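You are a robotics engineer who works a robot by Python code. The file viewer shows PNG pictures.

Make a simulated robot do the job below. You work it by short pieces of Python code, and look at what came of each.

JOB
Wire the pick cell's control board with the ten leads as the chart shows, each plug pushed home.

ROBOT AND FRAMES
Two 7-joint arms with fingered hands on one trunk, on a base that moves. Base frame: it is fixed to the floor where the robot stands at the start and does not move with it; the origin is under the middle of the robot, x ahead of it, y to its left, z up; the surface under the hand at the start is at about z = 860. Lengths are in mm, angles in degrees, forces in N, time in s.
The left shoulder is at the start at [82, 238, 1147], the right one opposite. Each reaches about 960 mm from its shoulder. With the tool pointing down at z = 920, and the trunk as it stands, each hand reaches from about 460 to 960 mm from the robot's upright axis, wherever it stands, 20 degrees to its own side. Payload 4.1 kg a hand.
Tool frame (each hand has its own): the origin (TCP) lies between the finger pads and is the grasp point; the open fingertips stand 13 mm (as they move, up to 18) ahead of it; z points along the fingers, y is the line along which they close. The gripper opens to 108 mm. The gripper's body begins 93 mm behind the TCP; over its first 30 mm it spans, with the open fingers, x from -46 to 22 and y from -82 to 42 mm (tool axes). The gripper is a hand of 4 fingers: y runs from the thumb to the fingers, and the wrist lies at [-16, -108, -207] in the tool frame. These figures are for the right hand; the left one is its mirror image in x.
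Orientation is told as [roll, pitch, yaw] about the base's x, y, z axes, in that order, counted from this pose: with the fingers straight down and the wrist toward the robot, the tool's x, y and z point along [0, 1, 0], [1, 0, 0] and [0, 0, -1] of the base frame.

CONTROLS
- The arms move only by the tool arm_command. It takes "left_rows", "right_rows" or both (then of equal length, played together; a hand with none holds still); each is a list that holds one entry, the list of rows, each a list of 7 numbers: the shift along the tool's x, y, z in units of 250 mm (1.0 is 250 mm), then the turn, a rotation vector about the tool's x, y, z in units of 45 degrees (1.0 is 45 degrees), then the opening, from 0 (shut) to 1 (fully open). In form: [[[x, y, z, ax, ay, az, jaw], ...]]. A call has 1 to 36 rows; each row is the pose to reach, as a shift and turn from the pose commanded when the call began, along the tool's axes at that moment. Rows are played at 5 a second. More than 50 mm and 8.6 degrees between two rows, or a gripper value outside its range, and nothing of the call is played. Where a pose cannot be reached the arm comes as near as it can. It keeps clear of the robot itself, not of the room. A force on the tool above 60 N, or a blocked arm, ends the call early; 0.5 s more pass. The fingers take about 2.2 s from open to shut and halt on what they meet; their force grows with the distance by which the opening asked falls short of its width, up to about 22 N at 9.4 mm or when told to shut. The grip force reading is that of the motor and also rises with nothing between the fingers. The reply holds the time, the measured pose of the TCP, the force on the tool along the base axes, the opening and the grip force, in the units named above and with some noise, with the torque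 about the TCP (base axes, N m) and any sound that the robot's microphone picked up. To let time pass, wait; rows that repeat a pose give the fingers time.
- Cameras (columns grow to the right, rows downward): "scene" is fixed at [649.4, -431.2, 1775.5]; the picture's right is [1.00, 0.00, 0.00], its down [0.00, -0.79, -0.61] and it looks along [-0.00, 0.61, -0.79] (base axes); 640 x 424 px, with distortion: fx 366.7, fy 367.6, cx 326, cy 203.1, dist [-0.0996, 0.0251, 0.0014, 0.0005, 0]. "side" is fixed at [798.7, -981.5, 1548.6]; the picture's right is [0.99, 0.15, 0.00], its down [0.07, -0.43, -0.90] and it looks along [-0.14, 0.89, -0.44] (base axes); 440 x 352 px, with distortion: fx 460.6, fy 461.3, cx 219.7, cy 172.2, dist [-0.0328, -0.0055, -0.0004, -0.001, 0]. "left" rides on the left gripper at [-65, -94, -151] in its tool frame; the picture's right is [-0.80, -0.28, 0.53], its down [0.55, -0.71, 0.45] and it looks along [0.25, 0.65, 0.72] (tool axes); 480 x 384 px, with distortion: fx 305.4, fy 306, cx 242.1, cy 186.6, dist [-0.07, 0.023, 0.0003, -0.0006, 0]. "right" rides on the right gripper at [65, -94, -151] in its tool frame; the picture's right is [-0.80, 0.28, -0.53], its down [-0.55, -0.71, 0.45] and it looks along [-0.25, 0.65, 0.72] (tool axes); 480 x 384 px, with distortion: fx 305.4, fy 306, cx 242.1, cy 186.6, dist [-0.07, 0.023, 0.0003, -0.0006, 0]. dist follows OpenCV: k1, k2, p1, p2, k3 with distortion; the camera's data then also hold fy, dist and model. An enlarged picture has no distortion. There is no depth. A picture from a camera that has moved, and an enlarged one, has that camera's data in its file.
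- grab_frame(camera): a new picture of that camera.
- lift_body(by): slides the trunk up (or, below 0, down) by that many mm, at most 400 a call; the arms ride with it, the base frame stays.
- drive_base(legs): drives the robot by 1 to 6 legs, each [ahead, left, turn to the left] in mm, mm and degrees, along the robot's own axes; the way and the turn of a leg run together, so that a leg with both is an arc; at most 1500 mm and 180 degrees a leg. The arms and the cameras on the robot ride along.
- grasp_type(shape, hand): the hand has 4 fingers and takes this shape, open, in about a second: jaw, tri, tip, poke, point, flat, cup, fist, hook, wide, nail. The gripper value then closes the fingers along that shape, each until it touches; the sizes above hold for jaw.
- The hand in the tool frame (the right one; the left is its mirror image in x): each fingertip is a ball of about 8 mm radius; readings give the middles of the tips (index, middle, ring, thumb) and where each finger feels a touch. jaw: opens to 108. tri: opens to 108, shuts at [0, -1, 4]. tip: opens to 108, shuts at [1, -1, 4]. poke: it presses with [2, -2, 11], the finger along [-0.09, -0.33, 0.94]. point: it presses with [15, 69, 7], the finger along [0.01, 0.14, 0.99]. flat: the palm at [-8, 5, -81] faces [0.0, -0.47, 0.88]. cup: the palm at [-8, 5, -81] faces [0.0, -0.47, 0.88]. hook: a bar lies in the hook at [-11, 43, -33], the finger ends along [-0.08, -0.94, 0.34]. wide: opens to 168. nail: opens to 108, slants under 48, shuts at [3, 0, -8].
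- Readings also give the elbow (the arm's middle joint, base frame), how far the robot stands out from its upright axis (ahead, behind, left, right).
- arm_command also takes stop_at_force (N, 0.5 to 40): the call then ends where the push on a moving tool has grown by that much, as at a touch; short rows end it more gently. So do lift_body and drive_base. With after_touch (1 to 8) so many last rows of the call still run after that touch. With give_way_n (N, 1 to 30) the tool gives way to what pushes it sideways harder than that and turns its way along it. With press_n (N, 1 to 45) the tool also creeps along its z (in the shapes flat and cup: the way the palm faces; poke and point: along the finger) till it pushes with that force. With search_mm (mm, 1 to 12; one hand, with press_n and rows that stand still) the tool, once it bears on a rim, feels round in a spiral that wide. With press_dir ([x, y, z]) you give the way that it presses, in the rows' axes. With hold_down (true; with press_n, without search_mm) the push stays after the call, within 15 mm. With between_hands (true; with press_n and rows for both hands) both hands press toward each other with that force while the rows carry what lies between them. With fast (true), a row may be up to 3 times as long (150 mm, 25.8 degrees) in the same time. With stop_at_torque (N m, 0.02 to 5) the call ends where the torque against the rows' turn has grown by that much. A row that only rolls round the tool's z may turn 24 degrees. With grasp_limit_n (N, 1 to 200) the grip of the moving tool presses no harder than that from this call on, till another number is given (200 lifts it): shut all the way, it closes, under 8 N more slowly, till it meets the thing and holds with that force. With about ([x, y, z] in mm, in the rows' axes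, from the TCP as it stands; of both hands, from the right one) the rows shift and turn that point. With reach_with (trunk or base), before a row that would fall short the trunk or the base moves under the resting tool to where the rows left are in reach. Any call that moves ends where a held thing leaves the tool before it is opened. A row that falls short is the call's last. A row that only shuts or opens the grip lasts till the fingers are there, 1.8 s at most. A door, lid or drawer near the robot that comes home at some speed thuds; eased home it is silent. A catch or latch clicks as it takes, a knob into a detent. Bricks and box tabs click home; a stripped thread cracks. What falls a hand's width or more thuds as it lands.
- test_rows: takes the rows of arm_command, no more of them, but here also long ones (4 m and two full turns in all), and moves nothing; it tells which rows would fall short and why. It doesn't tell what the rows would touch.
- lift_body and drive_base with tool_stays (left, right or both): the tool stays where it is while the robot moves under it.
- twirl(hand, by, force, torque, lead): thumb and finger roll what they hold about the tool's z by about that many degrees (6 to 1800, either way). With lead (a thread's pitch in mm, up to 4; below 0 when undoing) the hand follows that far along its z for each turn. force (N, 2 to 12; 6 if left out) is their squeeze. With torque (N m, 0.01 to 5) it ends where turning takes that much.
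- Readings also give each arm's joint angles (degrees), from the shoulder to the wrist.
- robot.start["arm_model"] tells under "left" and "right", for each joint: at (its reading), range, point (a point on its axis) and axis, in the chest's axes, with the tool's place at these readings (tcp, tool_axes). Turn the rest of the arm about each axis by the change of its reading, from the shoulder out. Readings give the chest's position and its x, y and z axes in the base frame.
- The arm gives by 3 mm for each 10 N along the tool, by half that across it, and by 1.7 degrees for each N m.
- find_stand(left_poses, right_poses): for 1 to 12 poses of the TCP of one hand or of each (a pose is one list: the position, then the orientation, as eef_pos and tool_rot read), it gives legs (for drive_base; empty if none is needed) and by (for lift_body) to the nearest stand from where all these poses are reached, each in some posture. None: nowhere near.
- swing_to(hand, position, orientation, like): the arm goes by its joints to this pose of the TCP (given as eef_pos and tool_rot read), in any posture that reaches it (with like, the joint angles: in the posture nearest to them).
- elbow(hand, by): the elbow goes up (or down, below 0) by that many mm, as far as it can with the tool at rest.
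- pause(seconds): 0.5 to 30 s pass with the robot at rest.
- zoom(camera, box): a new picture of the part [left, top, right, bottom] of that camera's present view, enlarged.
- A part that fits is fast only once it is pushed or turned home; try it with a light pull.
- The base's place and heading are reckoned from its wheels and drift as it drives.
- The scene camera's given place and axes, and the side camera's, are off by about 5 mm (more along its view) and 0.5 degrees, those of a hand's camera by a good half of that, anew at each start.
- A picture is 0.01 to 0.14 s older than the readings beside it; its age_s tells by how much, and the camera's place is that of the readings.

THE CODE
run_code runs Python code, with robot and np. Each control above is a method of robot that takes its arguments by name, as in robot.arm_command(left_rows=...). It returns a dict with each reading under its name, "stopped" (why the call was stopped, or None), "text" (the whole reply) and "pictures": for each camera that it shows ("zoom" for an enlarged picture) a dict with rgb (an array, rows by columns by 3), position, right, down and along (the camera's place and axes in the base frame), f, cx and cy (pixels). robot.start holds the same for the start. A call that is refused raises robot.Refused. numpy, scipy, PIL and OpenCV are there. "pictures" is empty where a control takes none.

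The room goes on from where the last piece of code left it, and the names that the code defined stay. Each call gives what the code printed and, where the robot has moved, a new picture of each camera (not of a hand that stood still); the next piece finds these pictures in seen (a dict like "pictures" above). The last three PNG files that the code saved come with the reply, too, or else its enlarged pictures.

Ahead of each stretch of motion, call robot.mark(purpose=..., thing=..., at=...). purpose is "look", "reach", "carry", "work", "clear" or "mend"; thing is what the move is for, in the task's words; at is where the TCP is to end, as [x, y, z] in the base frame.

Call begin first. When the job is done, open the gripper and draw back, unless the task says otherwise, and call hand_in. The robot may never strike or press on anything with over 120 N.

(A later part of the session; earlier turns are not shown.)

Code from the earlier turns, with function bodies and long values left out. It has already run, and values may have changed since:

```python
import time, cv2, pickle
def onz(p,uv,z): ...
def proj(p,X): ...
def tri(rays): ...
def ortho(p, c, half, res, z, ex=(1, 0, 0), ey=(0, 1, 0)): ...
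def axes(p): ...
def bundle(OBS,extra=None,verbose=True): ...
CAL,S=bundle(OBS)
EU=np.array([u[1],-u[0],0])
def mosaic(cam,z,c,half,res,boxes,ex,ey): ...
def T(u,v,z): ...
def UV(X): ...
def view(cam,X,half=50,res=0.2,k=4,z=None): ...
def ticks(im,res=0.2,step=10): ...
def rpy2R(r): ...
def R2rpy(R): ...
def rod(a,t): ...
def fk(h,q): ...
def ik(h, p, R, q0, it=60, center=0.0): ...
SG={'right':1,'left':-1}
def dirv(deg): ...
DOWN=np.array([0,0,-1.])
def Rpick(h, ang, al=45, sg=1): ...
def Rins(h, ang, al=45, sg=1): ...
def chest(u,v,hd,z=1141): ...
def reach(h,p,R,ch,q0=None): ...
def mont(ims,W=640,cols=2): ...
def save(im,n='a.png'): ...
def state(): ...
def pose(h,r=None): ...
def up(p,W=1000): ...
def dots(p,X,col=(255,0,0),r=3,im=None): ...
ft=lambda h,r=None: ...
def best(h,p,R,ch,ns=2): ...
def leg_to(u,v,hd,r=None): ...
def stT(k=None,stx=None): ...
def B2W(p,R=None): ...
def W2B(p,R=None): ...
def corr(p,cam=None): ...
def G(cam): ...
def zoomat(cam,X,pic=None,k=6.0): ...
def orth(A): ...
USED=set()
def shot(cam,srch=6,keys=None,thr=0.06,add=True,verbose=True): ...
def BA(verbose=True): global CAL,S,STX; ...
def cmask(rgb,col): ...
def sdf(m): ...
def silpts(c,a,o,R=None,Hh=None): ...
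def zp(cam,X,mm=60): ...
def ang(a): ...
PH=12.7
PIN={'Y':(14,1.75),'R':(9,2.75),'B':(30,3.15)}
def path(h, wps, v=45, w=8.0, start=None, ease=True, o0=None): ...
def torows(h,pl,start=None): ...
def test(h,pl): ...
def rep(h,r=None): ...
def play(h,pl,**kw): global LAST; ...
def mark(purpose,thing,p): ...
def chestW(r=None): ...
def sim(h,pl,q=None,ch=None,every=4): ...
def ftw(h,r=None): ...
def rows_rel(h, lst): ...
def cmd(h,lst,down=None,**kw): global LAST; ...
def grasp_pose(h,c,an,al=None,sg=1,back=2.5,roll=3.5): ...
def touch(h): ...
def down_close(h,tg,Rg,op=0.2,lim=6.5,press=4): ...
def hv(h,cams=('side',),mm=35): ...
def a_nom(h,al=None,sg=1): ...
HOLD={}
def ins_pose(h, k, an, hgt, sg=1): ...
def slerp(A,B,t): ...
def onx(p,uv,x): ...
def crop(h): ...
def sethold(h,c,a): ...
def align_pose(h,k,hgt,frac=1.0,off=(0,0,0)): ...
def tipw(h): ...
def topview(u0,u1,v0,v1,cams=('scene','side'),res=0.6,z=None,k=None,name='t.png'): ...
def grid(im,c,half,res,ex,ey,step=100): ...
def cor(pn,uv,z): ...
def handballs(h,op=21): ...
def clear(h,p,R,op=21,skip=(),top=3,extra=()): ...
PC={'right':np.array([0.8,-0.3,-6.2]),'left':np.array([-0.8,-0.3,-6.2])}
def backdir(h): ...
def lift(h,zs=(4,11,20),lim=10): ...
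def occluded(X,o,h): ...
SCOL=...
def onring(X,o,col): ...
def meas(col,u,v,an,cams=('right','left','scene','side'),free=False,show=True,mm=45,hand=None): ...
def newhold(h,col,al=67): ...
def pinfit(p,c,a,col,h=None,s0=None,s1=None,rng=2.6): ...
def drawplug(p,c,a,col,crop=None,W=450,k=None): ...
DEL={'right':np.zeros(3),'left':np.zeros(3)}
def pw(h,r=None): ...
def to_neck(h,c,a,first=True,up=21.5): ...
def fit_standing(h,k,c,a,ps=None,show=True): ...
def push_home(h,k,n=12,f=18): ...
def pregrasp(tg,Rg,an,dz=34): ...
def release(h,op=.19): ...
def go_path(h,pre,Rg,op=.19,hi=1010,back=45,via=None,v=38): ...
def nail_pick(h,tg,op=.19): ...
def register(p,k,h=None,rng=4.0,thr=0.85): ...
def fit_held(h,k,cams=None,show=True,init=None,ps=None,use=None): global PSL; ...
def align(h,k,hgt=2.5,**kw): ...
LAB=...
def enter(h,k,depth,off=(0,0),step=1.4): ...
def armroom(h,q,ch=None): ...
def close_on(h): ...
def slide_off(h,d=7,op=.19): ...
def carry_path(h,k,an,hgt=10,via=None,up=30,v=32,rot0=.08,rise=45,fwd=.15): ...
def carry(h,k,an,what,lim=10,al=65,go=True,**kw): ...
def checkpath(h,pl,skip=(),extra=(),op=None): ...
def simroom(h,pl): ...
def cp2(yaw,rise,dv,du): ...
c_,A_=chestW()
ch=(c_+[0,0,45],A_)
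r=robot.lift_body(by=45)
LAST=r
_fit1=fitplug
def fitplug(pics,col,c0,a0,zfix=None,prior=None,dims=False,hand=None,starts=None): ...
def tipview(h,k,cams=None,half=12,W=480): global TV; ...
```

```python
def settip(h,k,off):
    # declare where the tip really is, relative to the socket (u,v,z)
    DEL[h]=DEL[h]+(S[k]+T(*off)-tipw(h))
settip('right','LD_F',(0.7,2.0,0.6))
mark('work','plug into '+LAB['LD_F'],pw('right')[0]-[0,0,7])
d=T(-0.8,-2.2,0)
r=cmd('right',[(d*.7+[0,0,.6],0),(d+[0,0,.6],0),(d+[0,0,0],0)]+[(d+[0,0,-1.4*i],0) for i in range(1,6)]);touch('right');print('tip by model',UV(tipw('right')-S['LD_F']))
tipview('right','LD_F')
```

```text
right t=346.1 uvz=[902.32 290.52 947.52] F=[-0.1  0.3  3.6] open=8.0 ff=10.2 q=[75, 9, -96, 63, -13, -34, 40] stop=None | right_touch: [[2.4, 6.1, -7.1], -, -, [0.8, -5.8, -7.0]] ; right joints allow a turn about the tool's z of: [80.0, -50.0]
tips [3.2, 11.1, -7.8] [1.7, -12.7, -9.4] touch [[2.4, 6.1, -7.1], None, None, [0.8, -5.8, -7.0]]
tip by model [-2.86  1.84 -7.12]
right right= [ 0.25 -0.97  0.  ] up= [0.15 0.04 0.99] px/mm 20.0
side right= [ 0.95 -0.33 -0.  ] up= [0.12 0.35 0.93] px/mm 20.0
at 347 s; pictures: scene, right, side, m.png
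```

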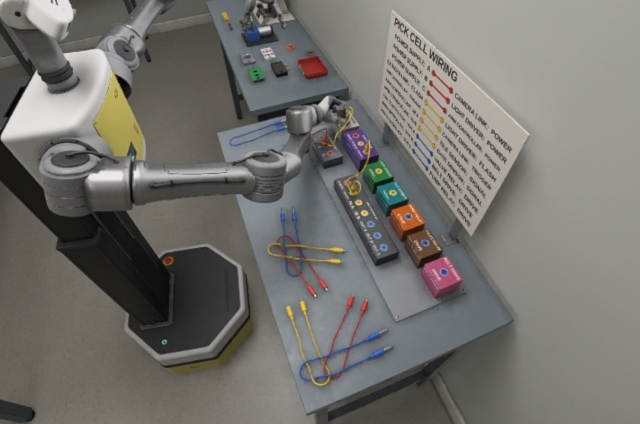

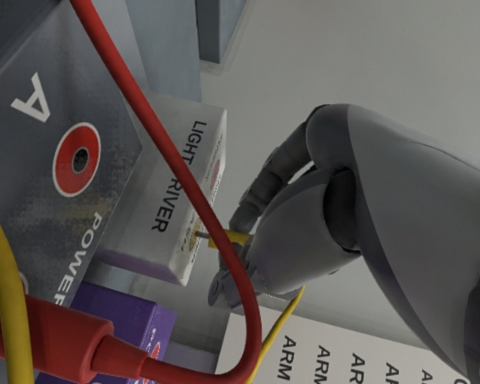

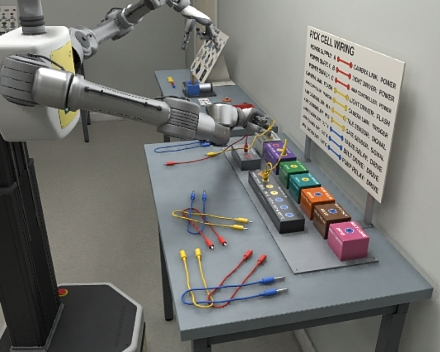

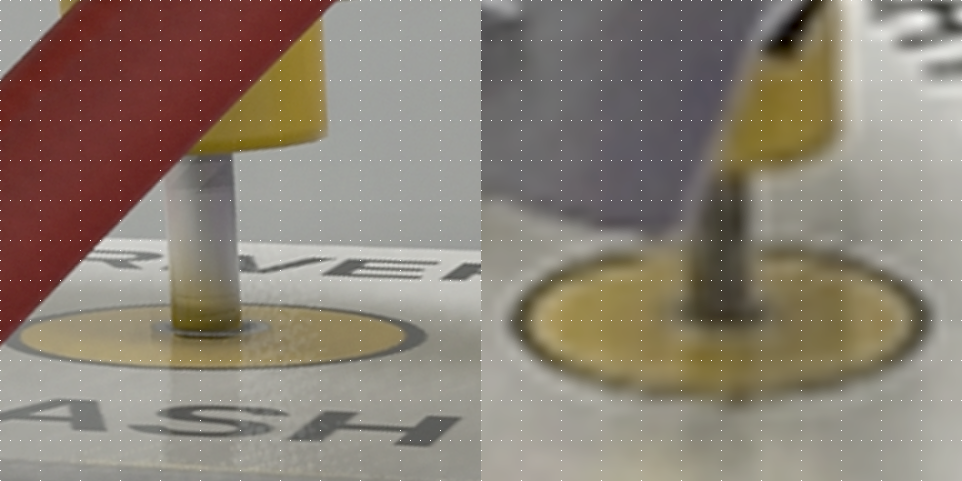

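```python
def push(h,k,dist,lat=(0,0),step=1.35):
    p0,Rs=pw(h);print('room',clear(h,p0-[0,0,dist-5],Rs,op=11,top=3))
    n=int(np.ceil(dist/step));d=T(lat[0],lat[1],0)
    mark('work','push plug home in '+LAB[k],p0-[0,0,dist-6])
    r=cmd(h,[(d*.5,0.0),(d,0.0)]+[(d+[0,0,-dist*i/n],0.0) for i in range(1,n+1)],grasp_limit_n=200);touch(h)
    tipview(h,k,half=16,W=400);return 'snap' in r['text']
ok=push('right','LD_F',15,lat=(1.2,-1.0))
```

```text
room [(5.0, 'LD', 'th0'), (11.6, 'CL', 'th1'), (37.6, 'PS', 'cam0')]
right t=351.1 uvz=[901.61 290.36 937.22] F=[-0.4 -2.2 14.4] open=7.8 ff=21.9 q=[74, 8, -97, 61, -14, -33, 42] stop=None | right_touch: [[2.2, 6.1, -6.4], -, -, [1.9, -5.6, -5.7]] ; right joints allow a turn about the tool's z of: [70.0, -50.0] ; heard: snap
tips [3.5, 9.1, -9.3] [2.3, -11.1, -9.8] touch [[2.2, 6.1, -6.4], None, None, [1.9, -5.6, -5.7]]
right right= [ 0.26 -0.96  0.  ] up= [0.1  0.03 0.99] px/mm 12.5
side right= [ 0.95 -0.33 -0.  ] up= [0.12 0.35 0.93] px/mm 12.5
at 352 s; pictures: scene, right, side, m.png
```

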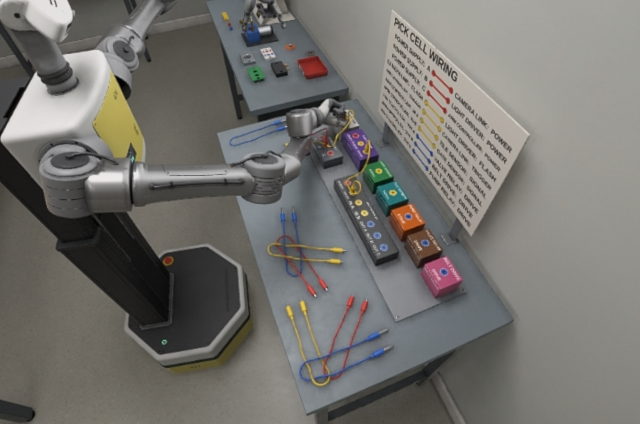

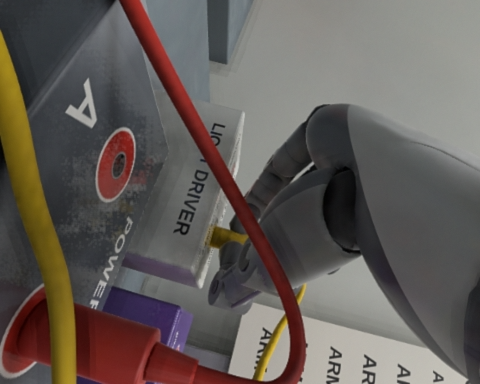

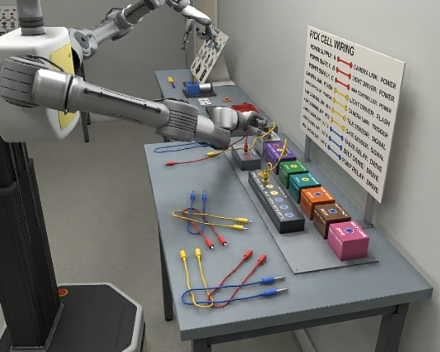

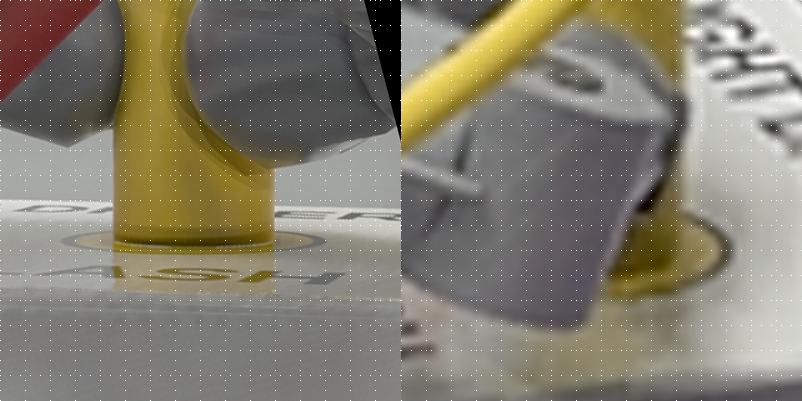

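```python
USED.add('LD_F')
topview(480,900,120,440,cams=('left','side','scene'),res=0.7)
```

```text
at 355 s; pictures: t.png
```

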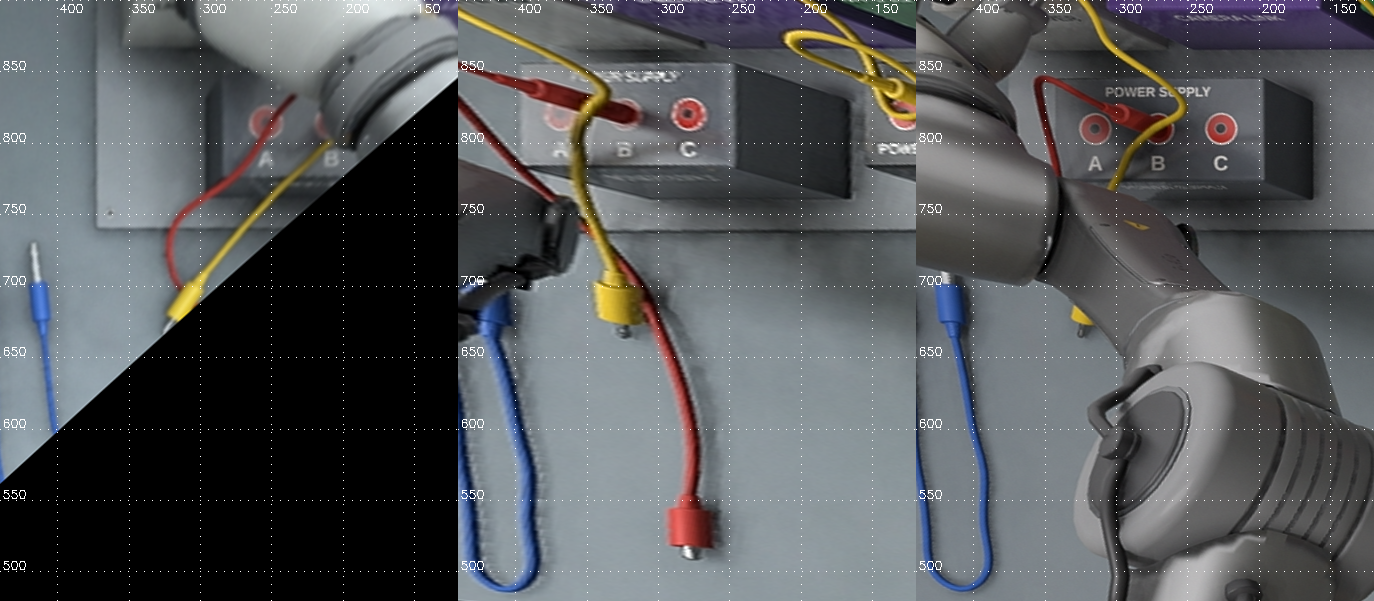

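```python
cY,aY=meas('Y',688,313,150,cams=('left','side'),free=True,show=False)
tg,Rg=grasp_pose('right',cY,aY,al=66,roll=1.0,back=2);pre=tg+[0,0,45]-dirv(aY)*12
print(clear('right',tg,Rg))
pl=go_path('right',pre,Rg,hi=1010,back=50,via=(740,320));ok=checkpath('right',pl);ar=simroom('right',pl)
if ok and ar>15:
    release('right');mark('reach','yellow lead, second plug',pre)
    r=play('right',go_path('right',pre,Rg,hi=1010,back=50,via=(740,320)))
    cY,aY=meas('Y',*UV(cY)[:2],aY,cams=('right','side','scene','left'),hand='right',free=True)
```

```text
plug [686.41 312.98 870.33] ang 147.8 az -0.29 {'left': '44/52', 'side': '40/52'}
[(1.8, 'PS', 'ring0'), (5.2, 'table', 'th1'), (8.5, 'plate', 'ring1')]
rows 15 least room [((9.7, 'LD_F', 'th0'), 0), ((14.5, 'PS', 'ring1'), 14)] | every row is in reach
arm room ((88, 'PS'), 0, 32, 0) least margin 32 end q [ 78  18 -82  82  98 -39  11]
right t=362.0 uvz=[902.78 288.94 940.12] F=[0.  0.3 0.1] open=20.2 ff=0.0 q=[75, 8, -97, 61, -14, -33, 42] stop=None | right joints allow a turn about the tool's z of: [70.0, -50.0]
right t=365.8 uvz=[697.2  308.56 905.1 ] F=[ 0.8 -0.1 -1. ] open=20.0 ff=0.1 q=[77, 18, -82, 84, 96, -38, 12] stop=None | right joints allow a turn about the tool's z of: [130.0, -50.0]
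plug [686.54 312.02 870.7 ] ang 153.3 az -0.26 {'right': '16/25', 'side': '35/52', 'left': '19/52'}
at 368 s; pictures: scene, right, side, m.png
```

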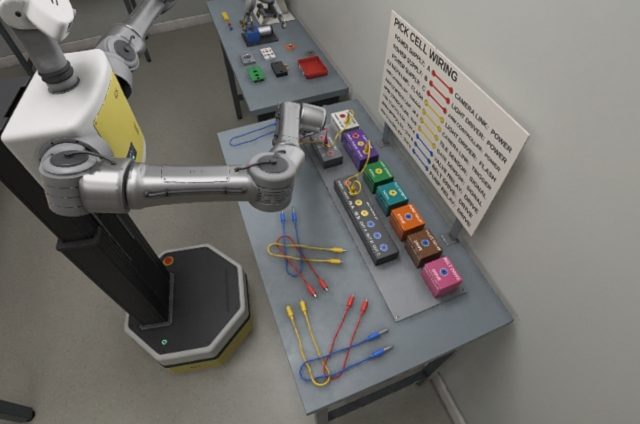

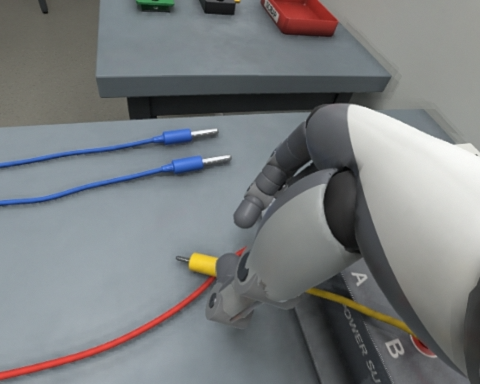

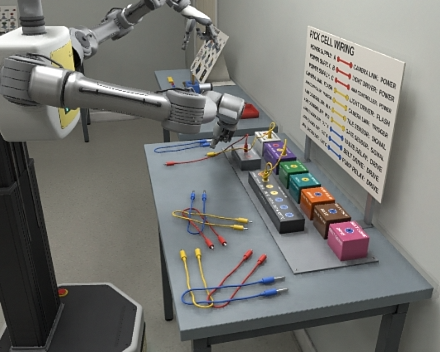

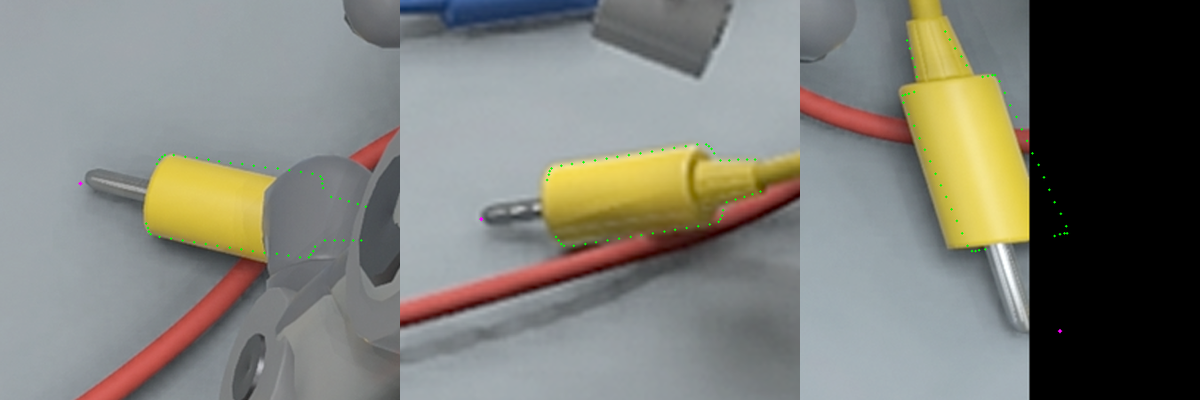

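```python
def meas3(col,c0,a0,cams,hand=None,mm=45,show=True):
    pics=[p for p in (zp(cm,c0,mm) for cm in cams) if p is not None]
    pics=[p for p in pics if cv2.getRectSubPix(cmask(p['rgb'],col).astype(np.float32),(61,61),tuple(map(float,proj(p,c0)))).mean()>0.02]
    c,a,q,d=fitplug(pics,col,c0,a0,hand=hand)
    print('plug',UV(c),'ang %.1f'%ang(a),'az %.2f'%a[2],dict(zip([p['cam'] for p in pics],q)))
    if show: save(mont([drawplug(p,c,a,col) for p in pics],400,len(pics)),'m.png')
    return c,a
c,a=meas3('Y',T(686.4,312.5,870.3),dirv(148)*.957+DOWN*.29,('right','side'),'right',show=False)
def grasp3(h,c,a,al=62,back=4,deep=0.0):
    y=np.cross(a,[0,0,1.])*SG[h];y/=np.linalg.norm(y);n=np.cross(y,a)*SG[h]
    if n[2]>0:n=-n
    al=np.radians(al);z=np.cos(al)*a+np.sin(al)*n;x=SG[h]*(np.sin(al)*a-np.cos(al)*n);R=np.c_[x,np.cross(z,x),z]
    return c-a*back+n*deep-R@PC[h],R
tg,Rg=grasp3('right',c,a,62,4.5,0.3);print(UV(tg),clear('right',tg,Rg))
mark('reach','yellow lead, second plug',tg)
r=play('right',path('right',[(tg+[0,0,16],Rg,.2),(tg+[0,0,1],Rg,.2)],v=12,w=5));print('err',UV(tg-pw('right')[0]));touch('right')
ps=hv('right')
```

```text
plug [685.84 310.75 871.32] ang 145.3 az -0.30 {'right': '24/25', 'side': '42/52'}
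[689.32 308.7  866.13] [(9.5, 'table', 'th1'), (12.0, 'PS', 'ring0'), (21.4, 'plate', 'mid1')]
right t=372.4 uvz=[689.91 305.82 868.  ] F=[-0.2  0.7  0.1] open=21.0 ff=0.1 q=[77, 18, -93, 91, 64, -33, 38] stop=None | right joints allow a turn about the tool's z of: [140.0, -10.0]
err [-0.58  2.88 -1.87]
tips [2.2, 18.9, -7.3] [-0.2, -19.7, -9.4] touch None
at 374 s; pictures: scene, right, side, h.png
```

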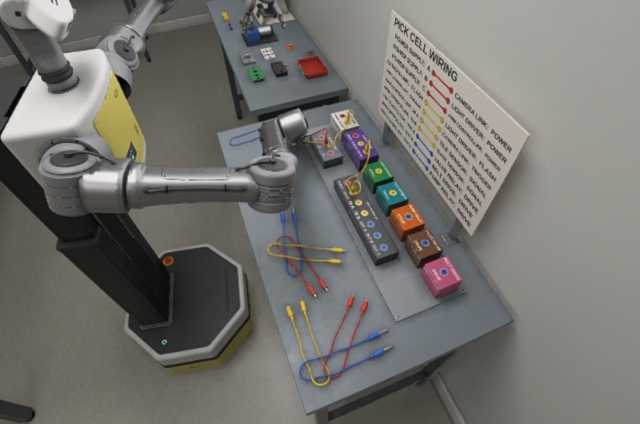

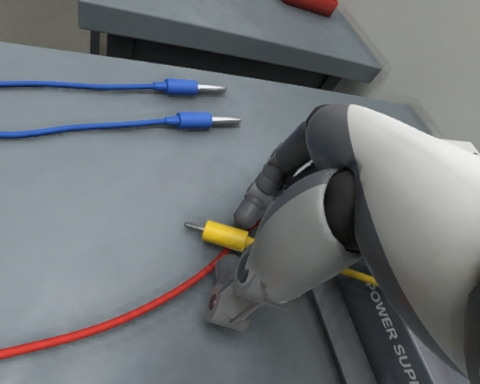

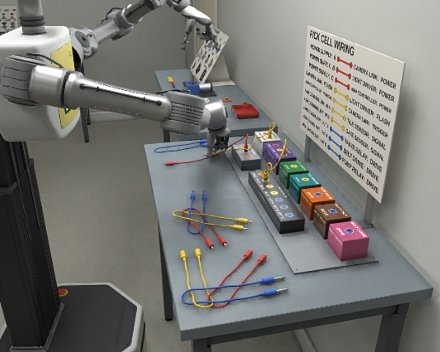

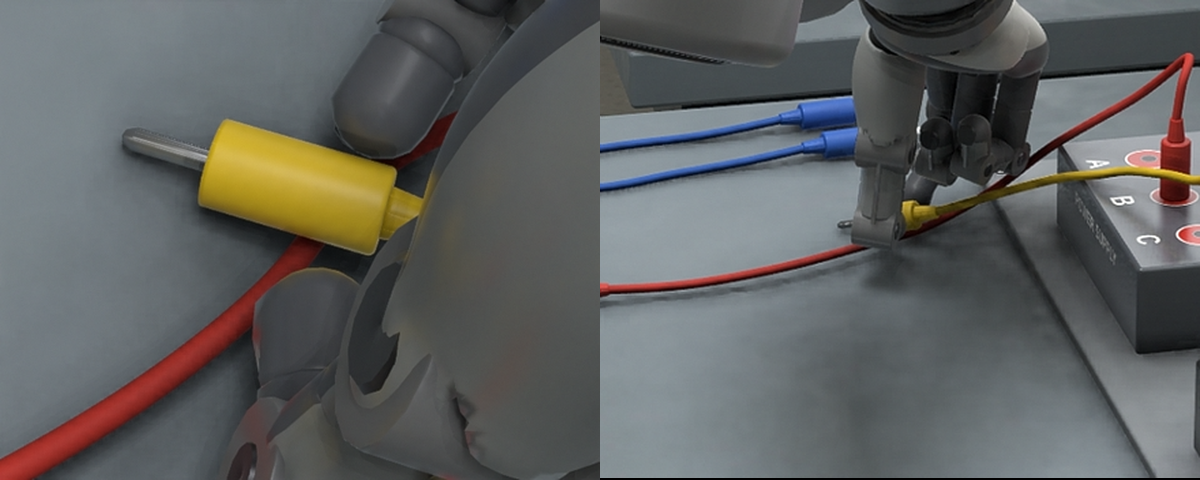

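```python
p0,Rs=pw('right');aw=Rs@a_nom('right',62)
e=aw*4+Rs[:,1]*2.0+[0,0,-2.2];print(UV(e))
r=cmd('right',[(e*.6,.2),(e,.2),(e,.2)])
r=cmd('right',[((0,0,0),0.0)],grasp_limit_n=5);touch('right')
ps=hv('right')
```

```text
[-2.01  3.81 -3.39]
right t=376.4 uvz=[688.08 309.96 865.6 ] F=[-1.3 -0.6  0.9] open=21.0 ff=0.0 q=[77, 18, -93, 91, 63, -33, 38] stop=None | right joints allow a turn about the tool's z of: [130.0, -10.0]
right t=377.9 uvz=[688.25 310.11 865.4 ] F=[-0.2  0.3 -0.1] open=7.6 ff=5.3 q=[77, 18, -93, 91, 63, -33, 38] stop=None | left_mean force: [-0.09, -0.19, -0.13] ; right_mean force: [-0.21, 0.2, -0.01] ; right_touch: [[2.5, 4.5, -6.7], -, -, [0.7, -6.3, -7.1]] ; right joints allow a turn about the tool's z of: [130.0, -10.0]
tips [3.4, 10.6, -7.5] [0.6, -12.8, -8.8] touch [[2.5, 4.5, -6.7], None, None, [0.7, -6.3, -7.1]]
at 379 s; pictures: scene, right, side, h.png
```

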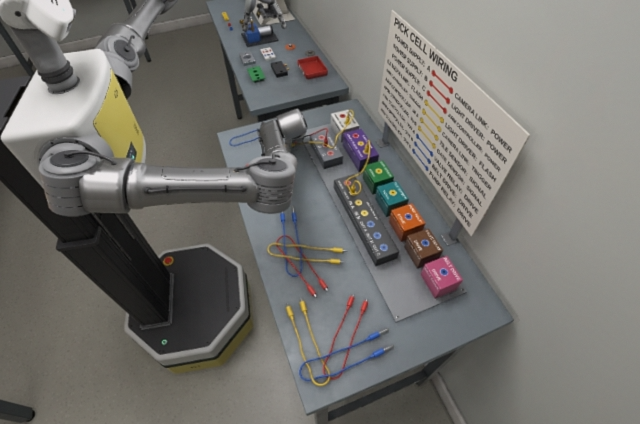

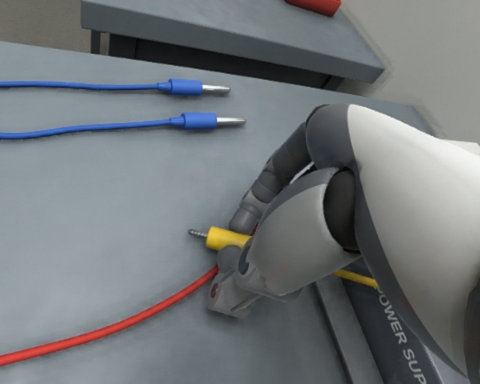

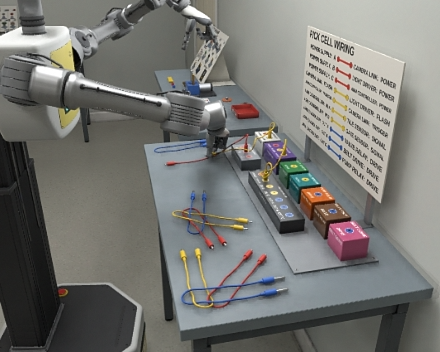

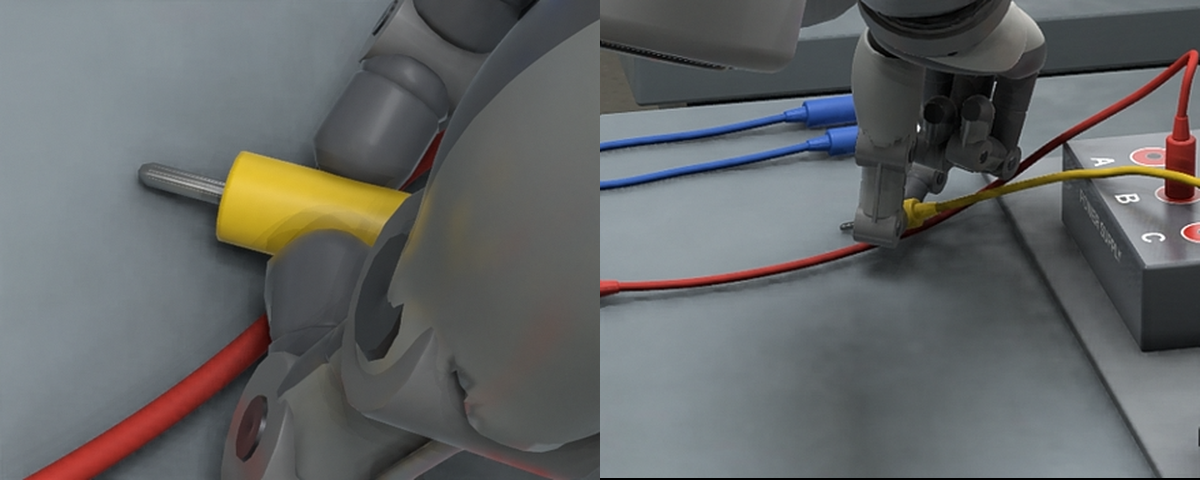

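```python
c,a=carry('right','CL_F',-30,'yellow lead',via=(760,190),up=40,rise=75,fwd=.05,rot0=.05)
```

```text
rows 13 least room [((17.5, 'CL_Tn', 'th1'), 12), ((25.1, 'CL_Tn', 'th0'), 11)] | every row is in reach
arm room ((100, 'PS'), 15, 41, 0) least margin 34 end q [  78   18 -103   75   -8  -50   47]
right t=384.9 uvz=[901.43 172.61 965.7 ] F=[ 0.2 -0.1 -0.9] open=6.8 ff=10.3 q=[78, 19, -102, 76, -8, -51, 46] stop=None | right_touch: [[2.3, 5.9, -5.5], -, -, [1.1, -7.1, -6.8]] ; right joints allow a turn about the tool's z of: [100.0, -60.0]
tips [3.0, 10.7, -6.8] [0.9, -13.0, -9.6] touch [[2.3, 5.9, -5.5], None, None, [1.1, -7.1, -6.8]]
reg [-0.2  1.5 -0.9] 0.02 held c [ 2.71 -3.29 -4.22] al 66.7 ay -6.0 tilt uv [-2.14 -0.43] ['21/26', '17/28', '21/34'] ['right -0.4(16)', 'side -2.6(4)'] TIP [-4.24 -0.44 11.  ]
at 387 s; pictures: scene, right, side, m.png
```

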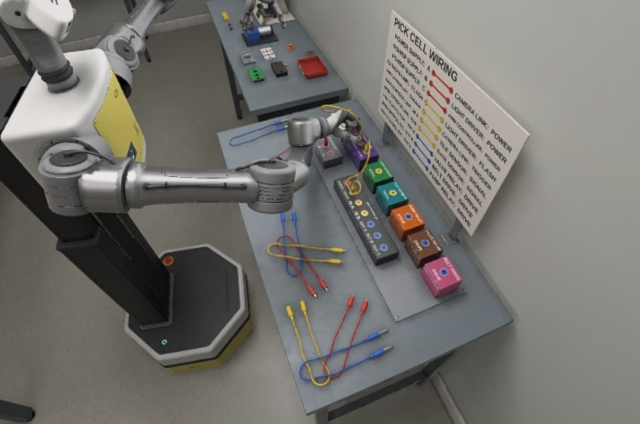

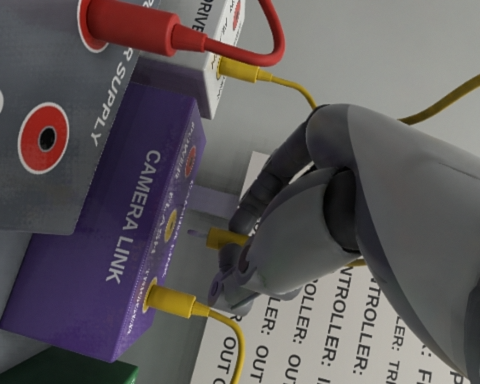

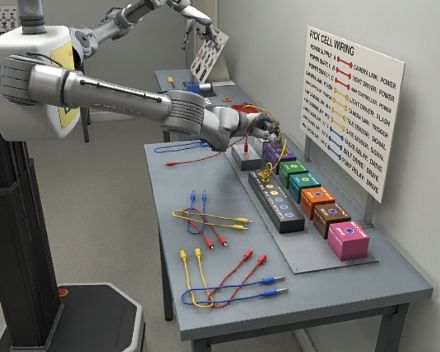

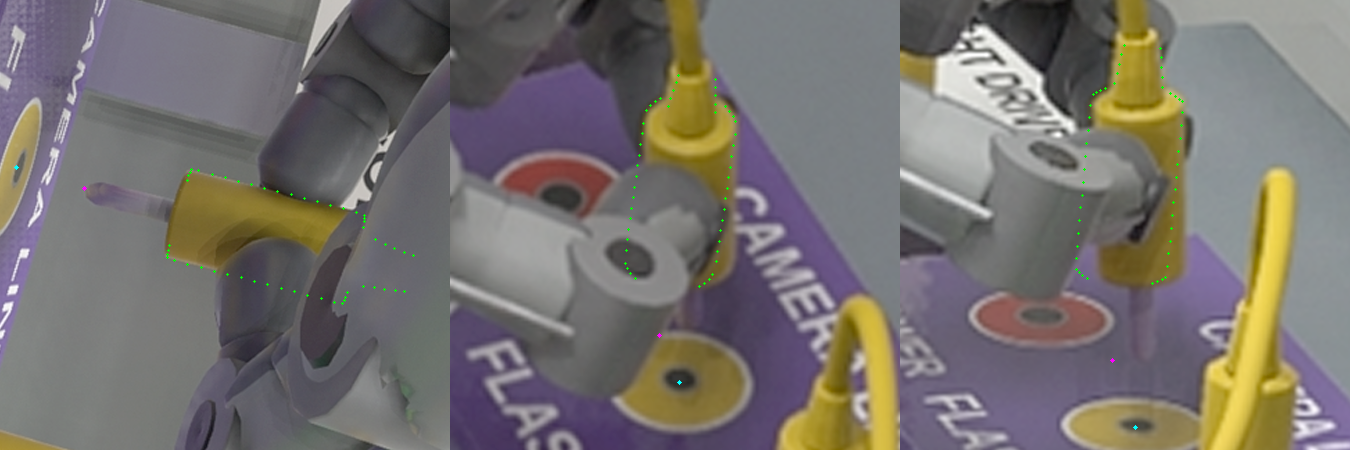

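```python
_pin1=pinfit
def pinfit(*a,**k):
    f=_pin1(*a,**k)
    if f is not None and (f[3]<7 or abs(f[1])>2.2): return (f[0],f[1],f[2],0.)
    return f
newhold('right','Y',62)
c,a=fit_held('right','CL_F',ps=PSL,show=False)
if abs(UV(c+a*26.7-S['CL_F'])[0]-1.2)<1.5: c,a=align('right','CL_F',3.0)
else: fit_held('right','CL_F',ps=PSL)
```

```text
reg [-0.2  1.5 -0.9] 0.02 held c [ 2.28 -2.7  -3.46] al 62.3 ay -3.7 tilt uv [ 2.76 -0.54] ['22/26', '25/33', '30/39'] ['right -0.4(16)', 'side -2.6(0)'] TIP [-0.91 -0.41 11.13]
reg [-0.2  1.5 -0.9] 0.02 held c [ 2.28 -2.7  -3.46] al 62.3 ay -3.7 tilt uv [ 2.76 -0.54] ['22/26', '25/33', '30/39'] ['right -0.4(16)', 'side -2.6(0)'] TIP [-0.91 -0.41 11.13]
at 387 s; pictures: m.png
```

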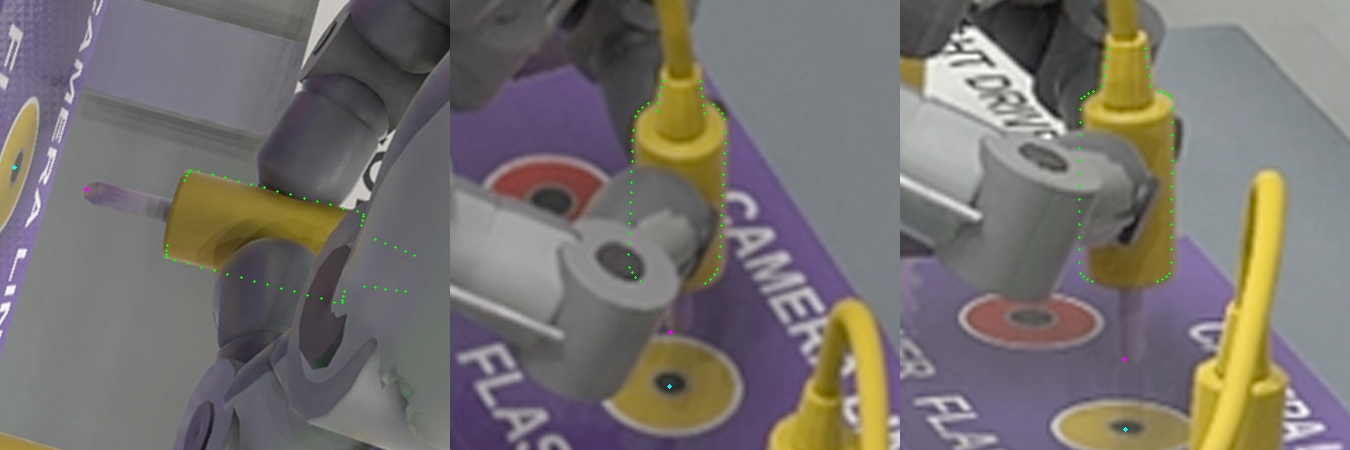

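```python
def align(h,k,hgt=3.0,cams=None,**kw):
    pa,Ra=align_pose(h,k,hgt,**kw);p0,Rs=pw(h)
    r=play(h,path(h,[(pa+[0,0,3.5],Ra),(pa,Ra)],v=5,w=3.5));touch(h);o=fit_held(h,k,show=False,cams=cams)
    tipview(h,k,cams=cams or (h,'side','scene'),half=12,W=360);return o
c,a=align('right','CL_F',3.0,off=-EU*0.8)
```

```text
right t=389.4 uvz=[903.13 173.79 956.54] F=[-1.1  0.4  0. ] open=6.8 ff=9.8 q=[78, 19, -102, 76, -5, -49, 46] stop=None | right_touch: [[2.3, 6.7, -6.5], -, -, [0.8, -5.9, -7.7]] ; right joints allow a turn about the tool's z of: [100.0, -50.0]
tips [3.0, 10.7, -6.8] [2.7, -11.6, -9.3] touch [[2.3, 6.7, -6.5], None, None, [0.8, -5.9, -7.7]]
reg [-0.2  0.3 -0.9] 0.02 held c [ 3.66 -1.27 -4.67] al 62.2 ay -4.1 tilt uv [ 0.12 -0.39] ['24/29', '20/29', '24/32'] ['right -0.5(33)', 'side 1.2(0)'] TIP [-1.    0.24  2.39]
right right= [ 0.01 -1.    0.  ] up= [0.21 0.   0.98] px/mm 15.0
side right= [ 0.94 -0.35 -0.  ] up= [0.14 0.36 0.92] px/mm 15.0
scene right= [ 0.87 -0.48  0.  ] up= [0.33 0.59 0.73] px/mm 15.0
at 394 s; pictures: scene, right, side, m.png
```

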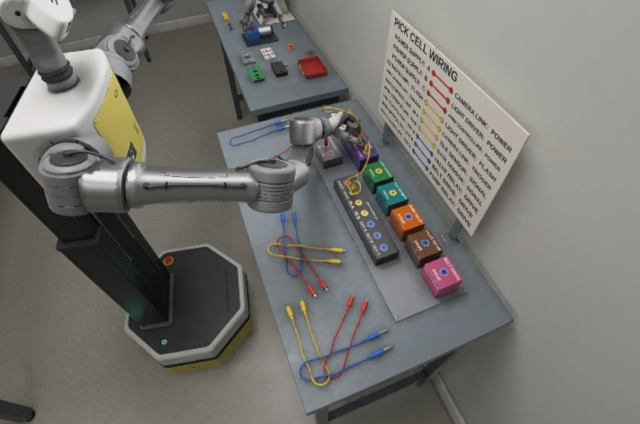

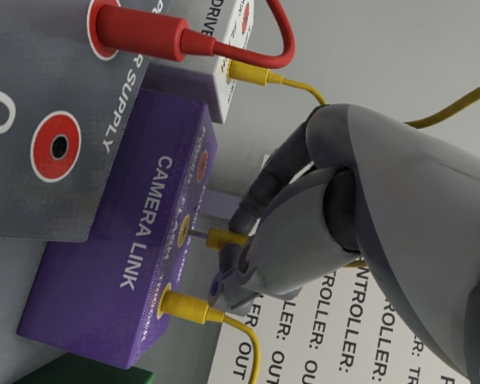

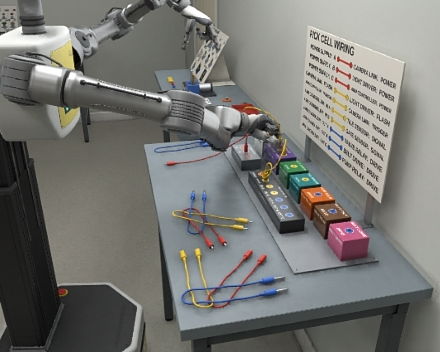

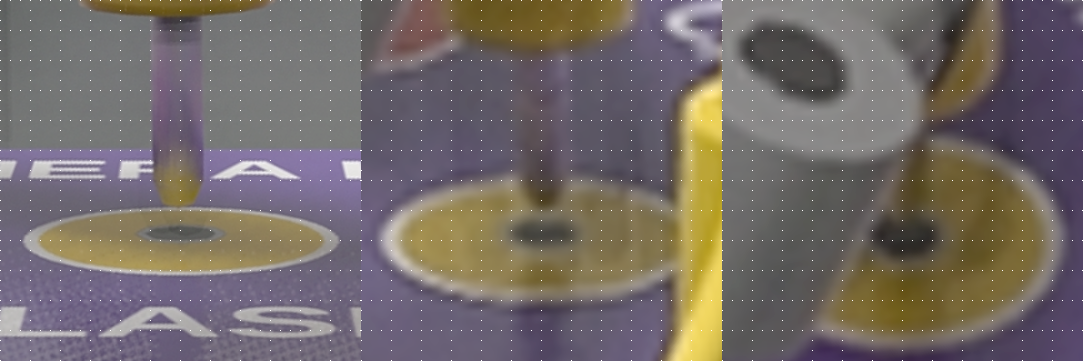

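```python
def insert(h,k,off,depth=6.5,extra=6.0):
    settip(h,k,off);col=SCOL[k];L=PIN[col][0]
    e=S[k]-tipw(h);dz=e[2]-depth;n=int(np.ceil(-dz/1.4));mark('work','plug into '+LAB[k],pw(h)[0]+[e[0],e[1],dz])
    pre=[((e[0],e[1],0),0.0)] if np.hypot(e[0],e[1])>0.9 else []
    r=cmd(h,pre+[((e[0],e[1],dz*i/n),0.0) for i in range(1,n+1)]);touch(h)
    c,a=fit_held(h,k,show=False);tp=UV(c+a*(PH+L)-S[k]);t=r.get(h+'_touch') or [None]*4
    onballs=all(t[i] is not None and t[i][2]<-4.2 for i in(0,3))
    if tp[2]<-2.4 and np.hypot(*tp[:2])<2.2 and onballs:
        ok=push(h,k,L+tp[2]+extra,lat=np.clip(UV(a)[:2]*25,-1.5,1.5))
        if ok: USED.add(k)
        print('HOME' if ok else 'no snap');return ok
    print('NOT PUSHED');tipview(h,k,half=16,W=400);return False
ok=insert('right','CL_F',(0,0.1,2.3))
```

```text
right t=396.4 uvz=[904.62 174.49 949.5 ] F=[-0.3 -0.2  4.1] open=7.1 ff=10.0 q=[78, 18, -103, 75, -6, -49, 47] stop=None | right_touch: [[2.2, 7.3, -6.7], -, -, [1.0, -7.2, -6.7]] ; right joints allow a turn about the tool's z of: [100.0, -50.0]
tips [3.3, 9.5, -8.7] [2.7, -11.6, -9.3] touch [[2.2, 7.3, -6.7], None, None, [1.0, -7.2, -6.7]]
reg [-0.1  0.9 -0.3] 0.03 held c [ 3.24 -3.8  -4.24] al 61.7 ay -4.7 tilt uv [ 0.23 -1.22] ['23/28', '19/28', '26/33'] ['right -0.3(22)', 'side 0.8(0)'] TIP [-1.09  0.05 -3.9 ]
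room [(6.6, 'CL', 'th0'), (12.0, 'CL_T', 'th1'), (15.8, 'CL_Tn', 'th1')]
right t=401.4 uvz=[902.73 174.25 937.88] F=[-1.3 -1.6 13.8] open=6.8 ff=22.0 q=[77, 18, -102, 73, -7, -48, 47] stop=None | right_touch: [[1.6, 5.6, -7.8], -, -, [2.1, -7.8, -5.0]] ; right joints allow a turn about the tool's z of: [90.0, -50.0] ; heard: snap
tips [2.8, 8.6, -7.3] [2.7, -11.6, -9.3] touch [[1.6, 5.6, -7.8], None, None, [2.1, -7.8, -5.0]]
right right= [ 0.02 -1.    0.  ] up= [0.12 0.   0.99] px/mm 12.5
side right= [ 0.94 -0.35 -0.  ] up= [0.14 0.36 0.92] px/mm 12.5
HOME
at 403 s; pictures: scene, right, side, m.png
```

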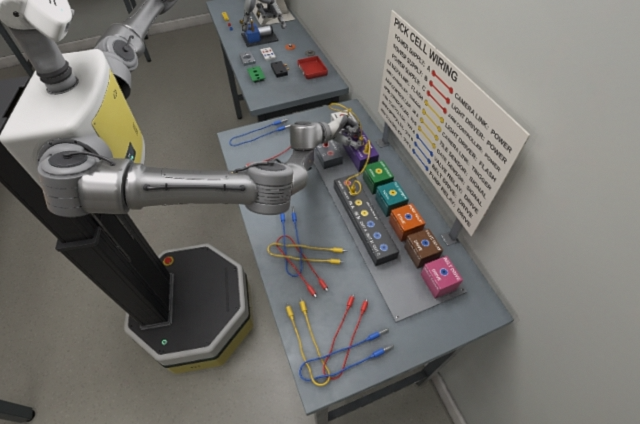

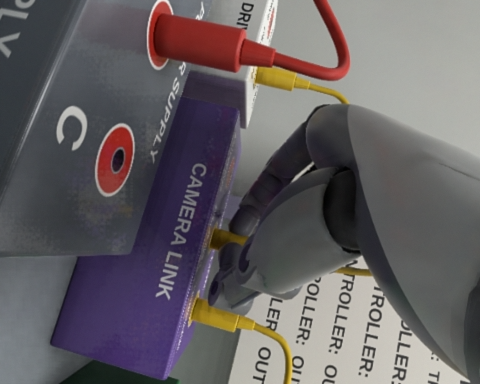

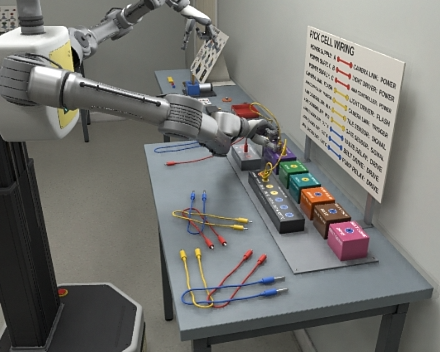

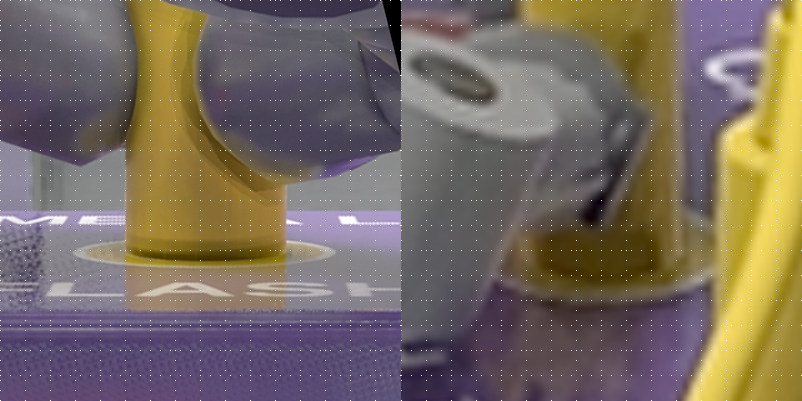

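```python
cR,aR=meas('R',524,278,178,cams=('side','scene'),show=False)
X=T(870,240,980);save(mont([zp(cm,X,110)['rgb'] for cm in('scene','side','left')],520,3),'h.png')
```

```text
plug [532.33 270.92 866.42] ang -175.8 az -0.00 {'side': '40/52', 'scene': '13/52'}
at 408 s; pictures: h.png
```

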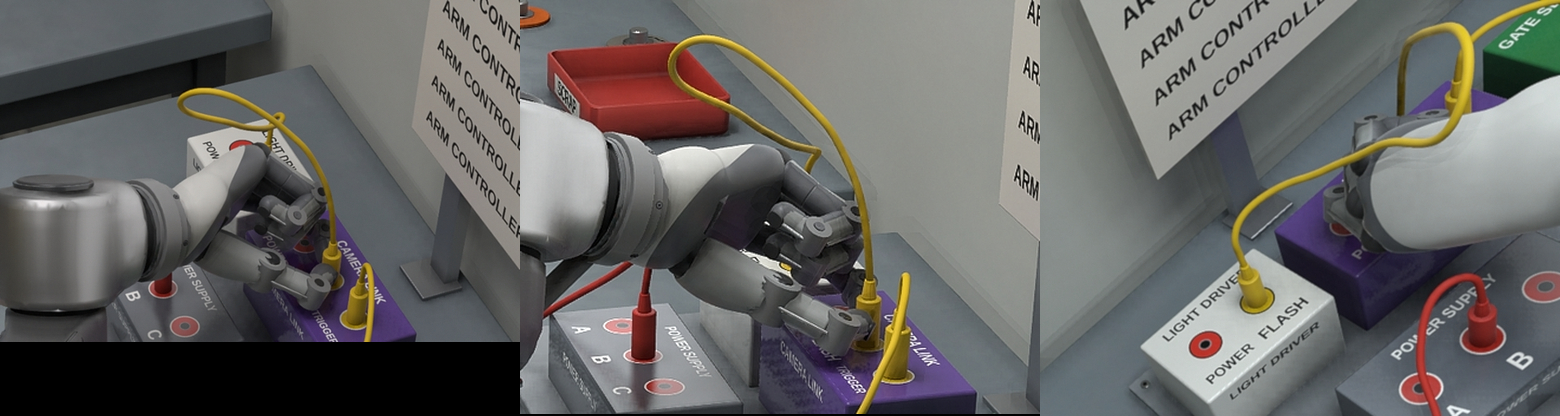

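```python
def goto_plug(h,col,c,an,what,rel=True,al=None,cams=None,dz=34,**kw):
    tg,Rg=grasp_pose(h,c,an,al=al,roll=1.0,back=4);pre=pregrasp(tg,Rg,an,dz)
    pl=go_path(h,pre,Rg,**kw);ok=checkpath(h,pl);ar=simroom(h,pl)
    if not(ok and ar>15): print('NOT MOVED');return c,an
    if rel: release(h)
    mark('reach',what,pre);r=play(h,go_path(h,pre,Rg,**kw))
    print('arm',armroom(h,LAST[h+'_joint angles']))
    return meas(col,*UV(c)[:2],an,cams=cams or (h,'scene','side'),hand=h)
cR,aR=goto_plug('right','R',cR,aR,'red lead, second plug',hi=1025,back=50,via=(740,270),v=32)
save(mont([zp(cm,T(850,240,930),110)['rgb'] for cm in('scene','side','left')],520,3),'h.png')
```

```text
rows 18 least room [((7.5, 'CL_F', 'th0'), 0), ((25.2, 'CL', 'th0'), 1)] | every row is in reach
arm room ((93, 'PS'), 0, 40, 0) least margin 40 end q [ 80  19 -86  89 124 -53 -27]
right t=411.5 uvz=[905.65 174.3  938.68] F=[-0.2 -0.3  0.3] open=22.0 ff=0.0 q=[77, 18, -102, 73, -7, -48, 47] stop=None | right joints allow a turn about the tool's z of: [90.0, -50.0]
right t=415.6 uvz=[556.49 271.37 894.2 ] F=[ 0.2  0.2 -0.4] open=21.8 ff=0.1 q=[79, 20, -85, 91, 121, -53, -25] stop=None | right joints allow a turn about the tool's z of: [40.0, -80.0]
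arm ((120, 'PS'), array([ 530., -113., 1192.]))
plug [532.54 270.51 866.46] ang -175.8 az -0.00 {'right': '42/42', 'side': '35/52'}
at 419 s; pictures: scene, right, side, m.png, h.png
```

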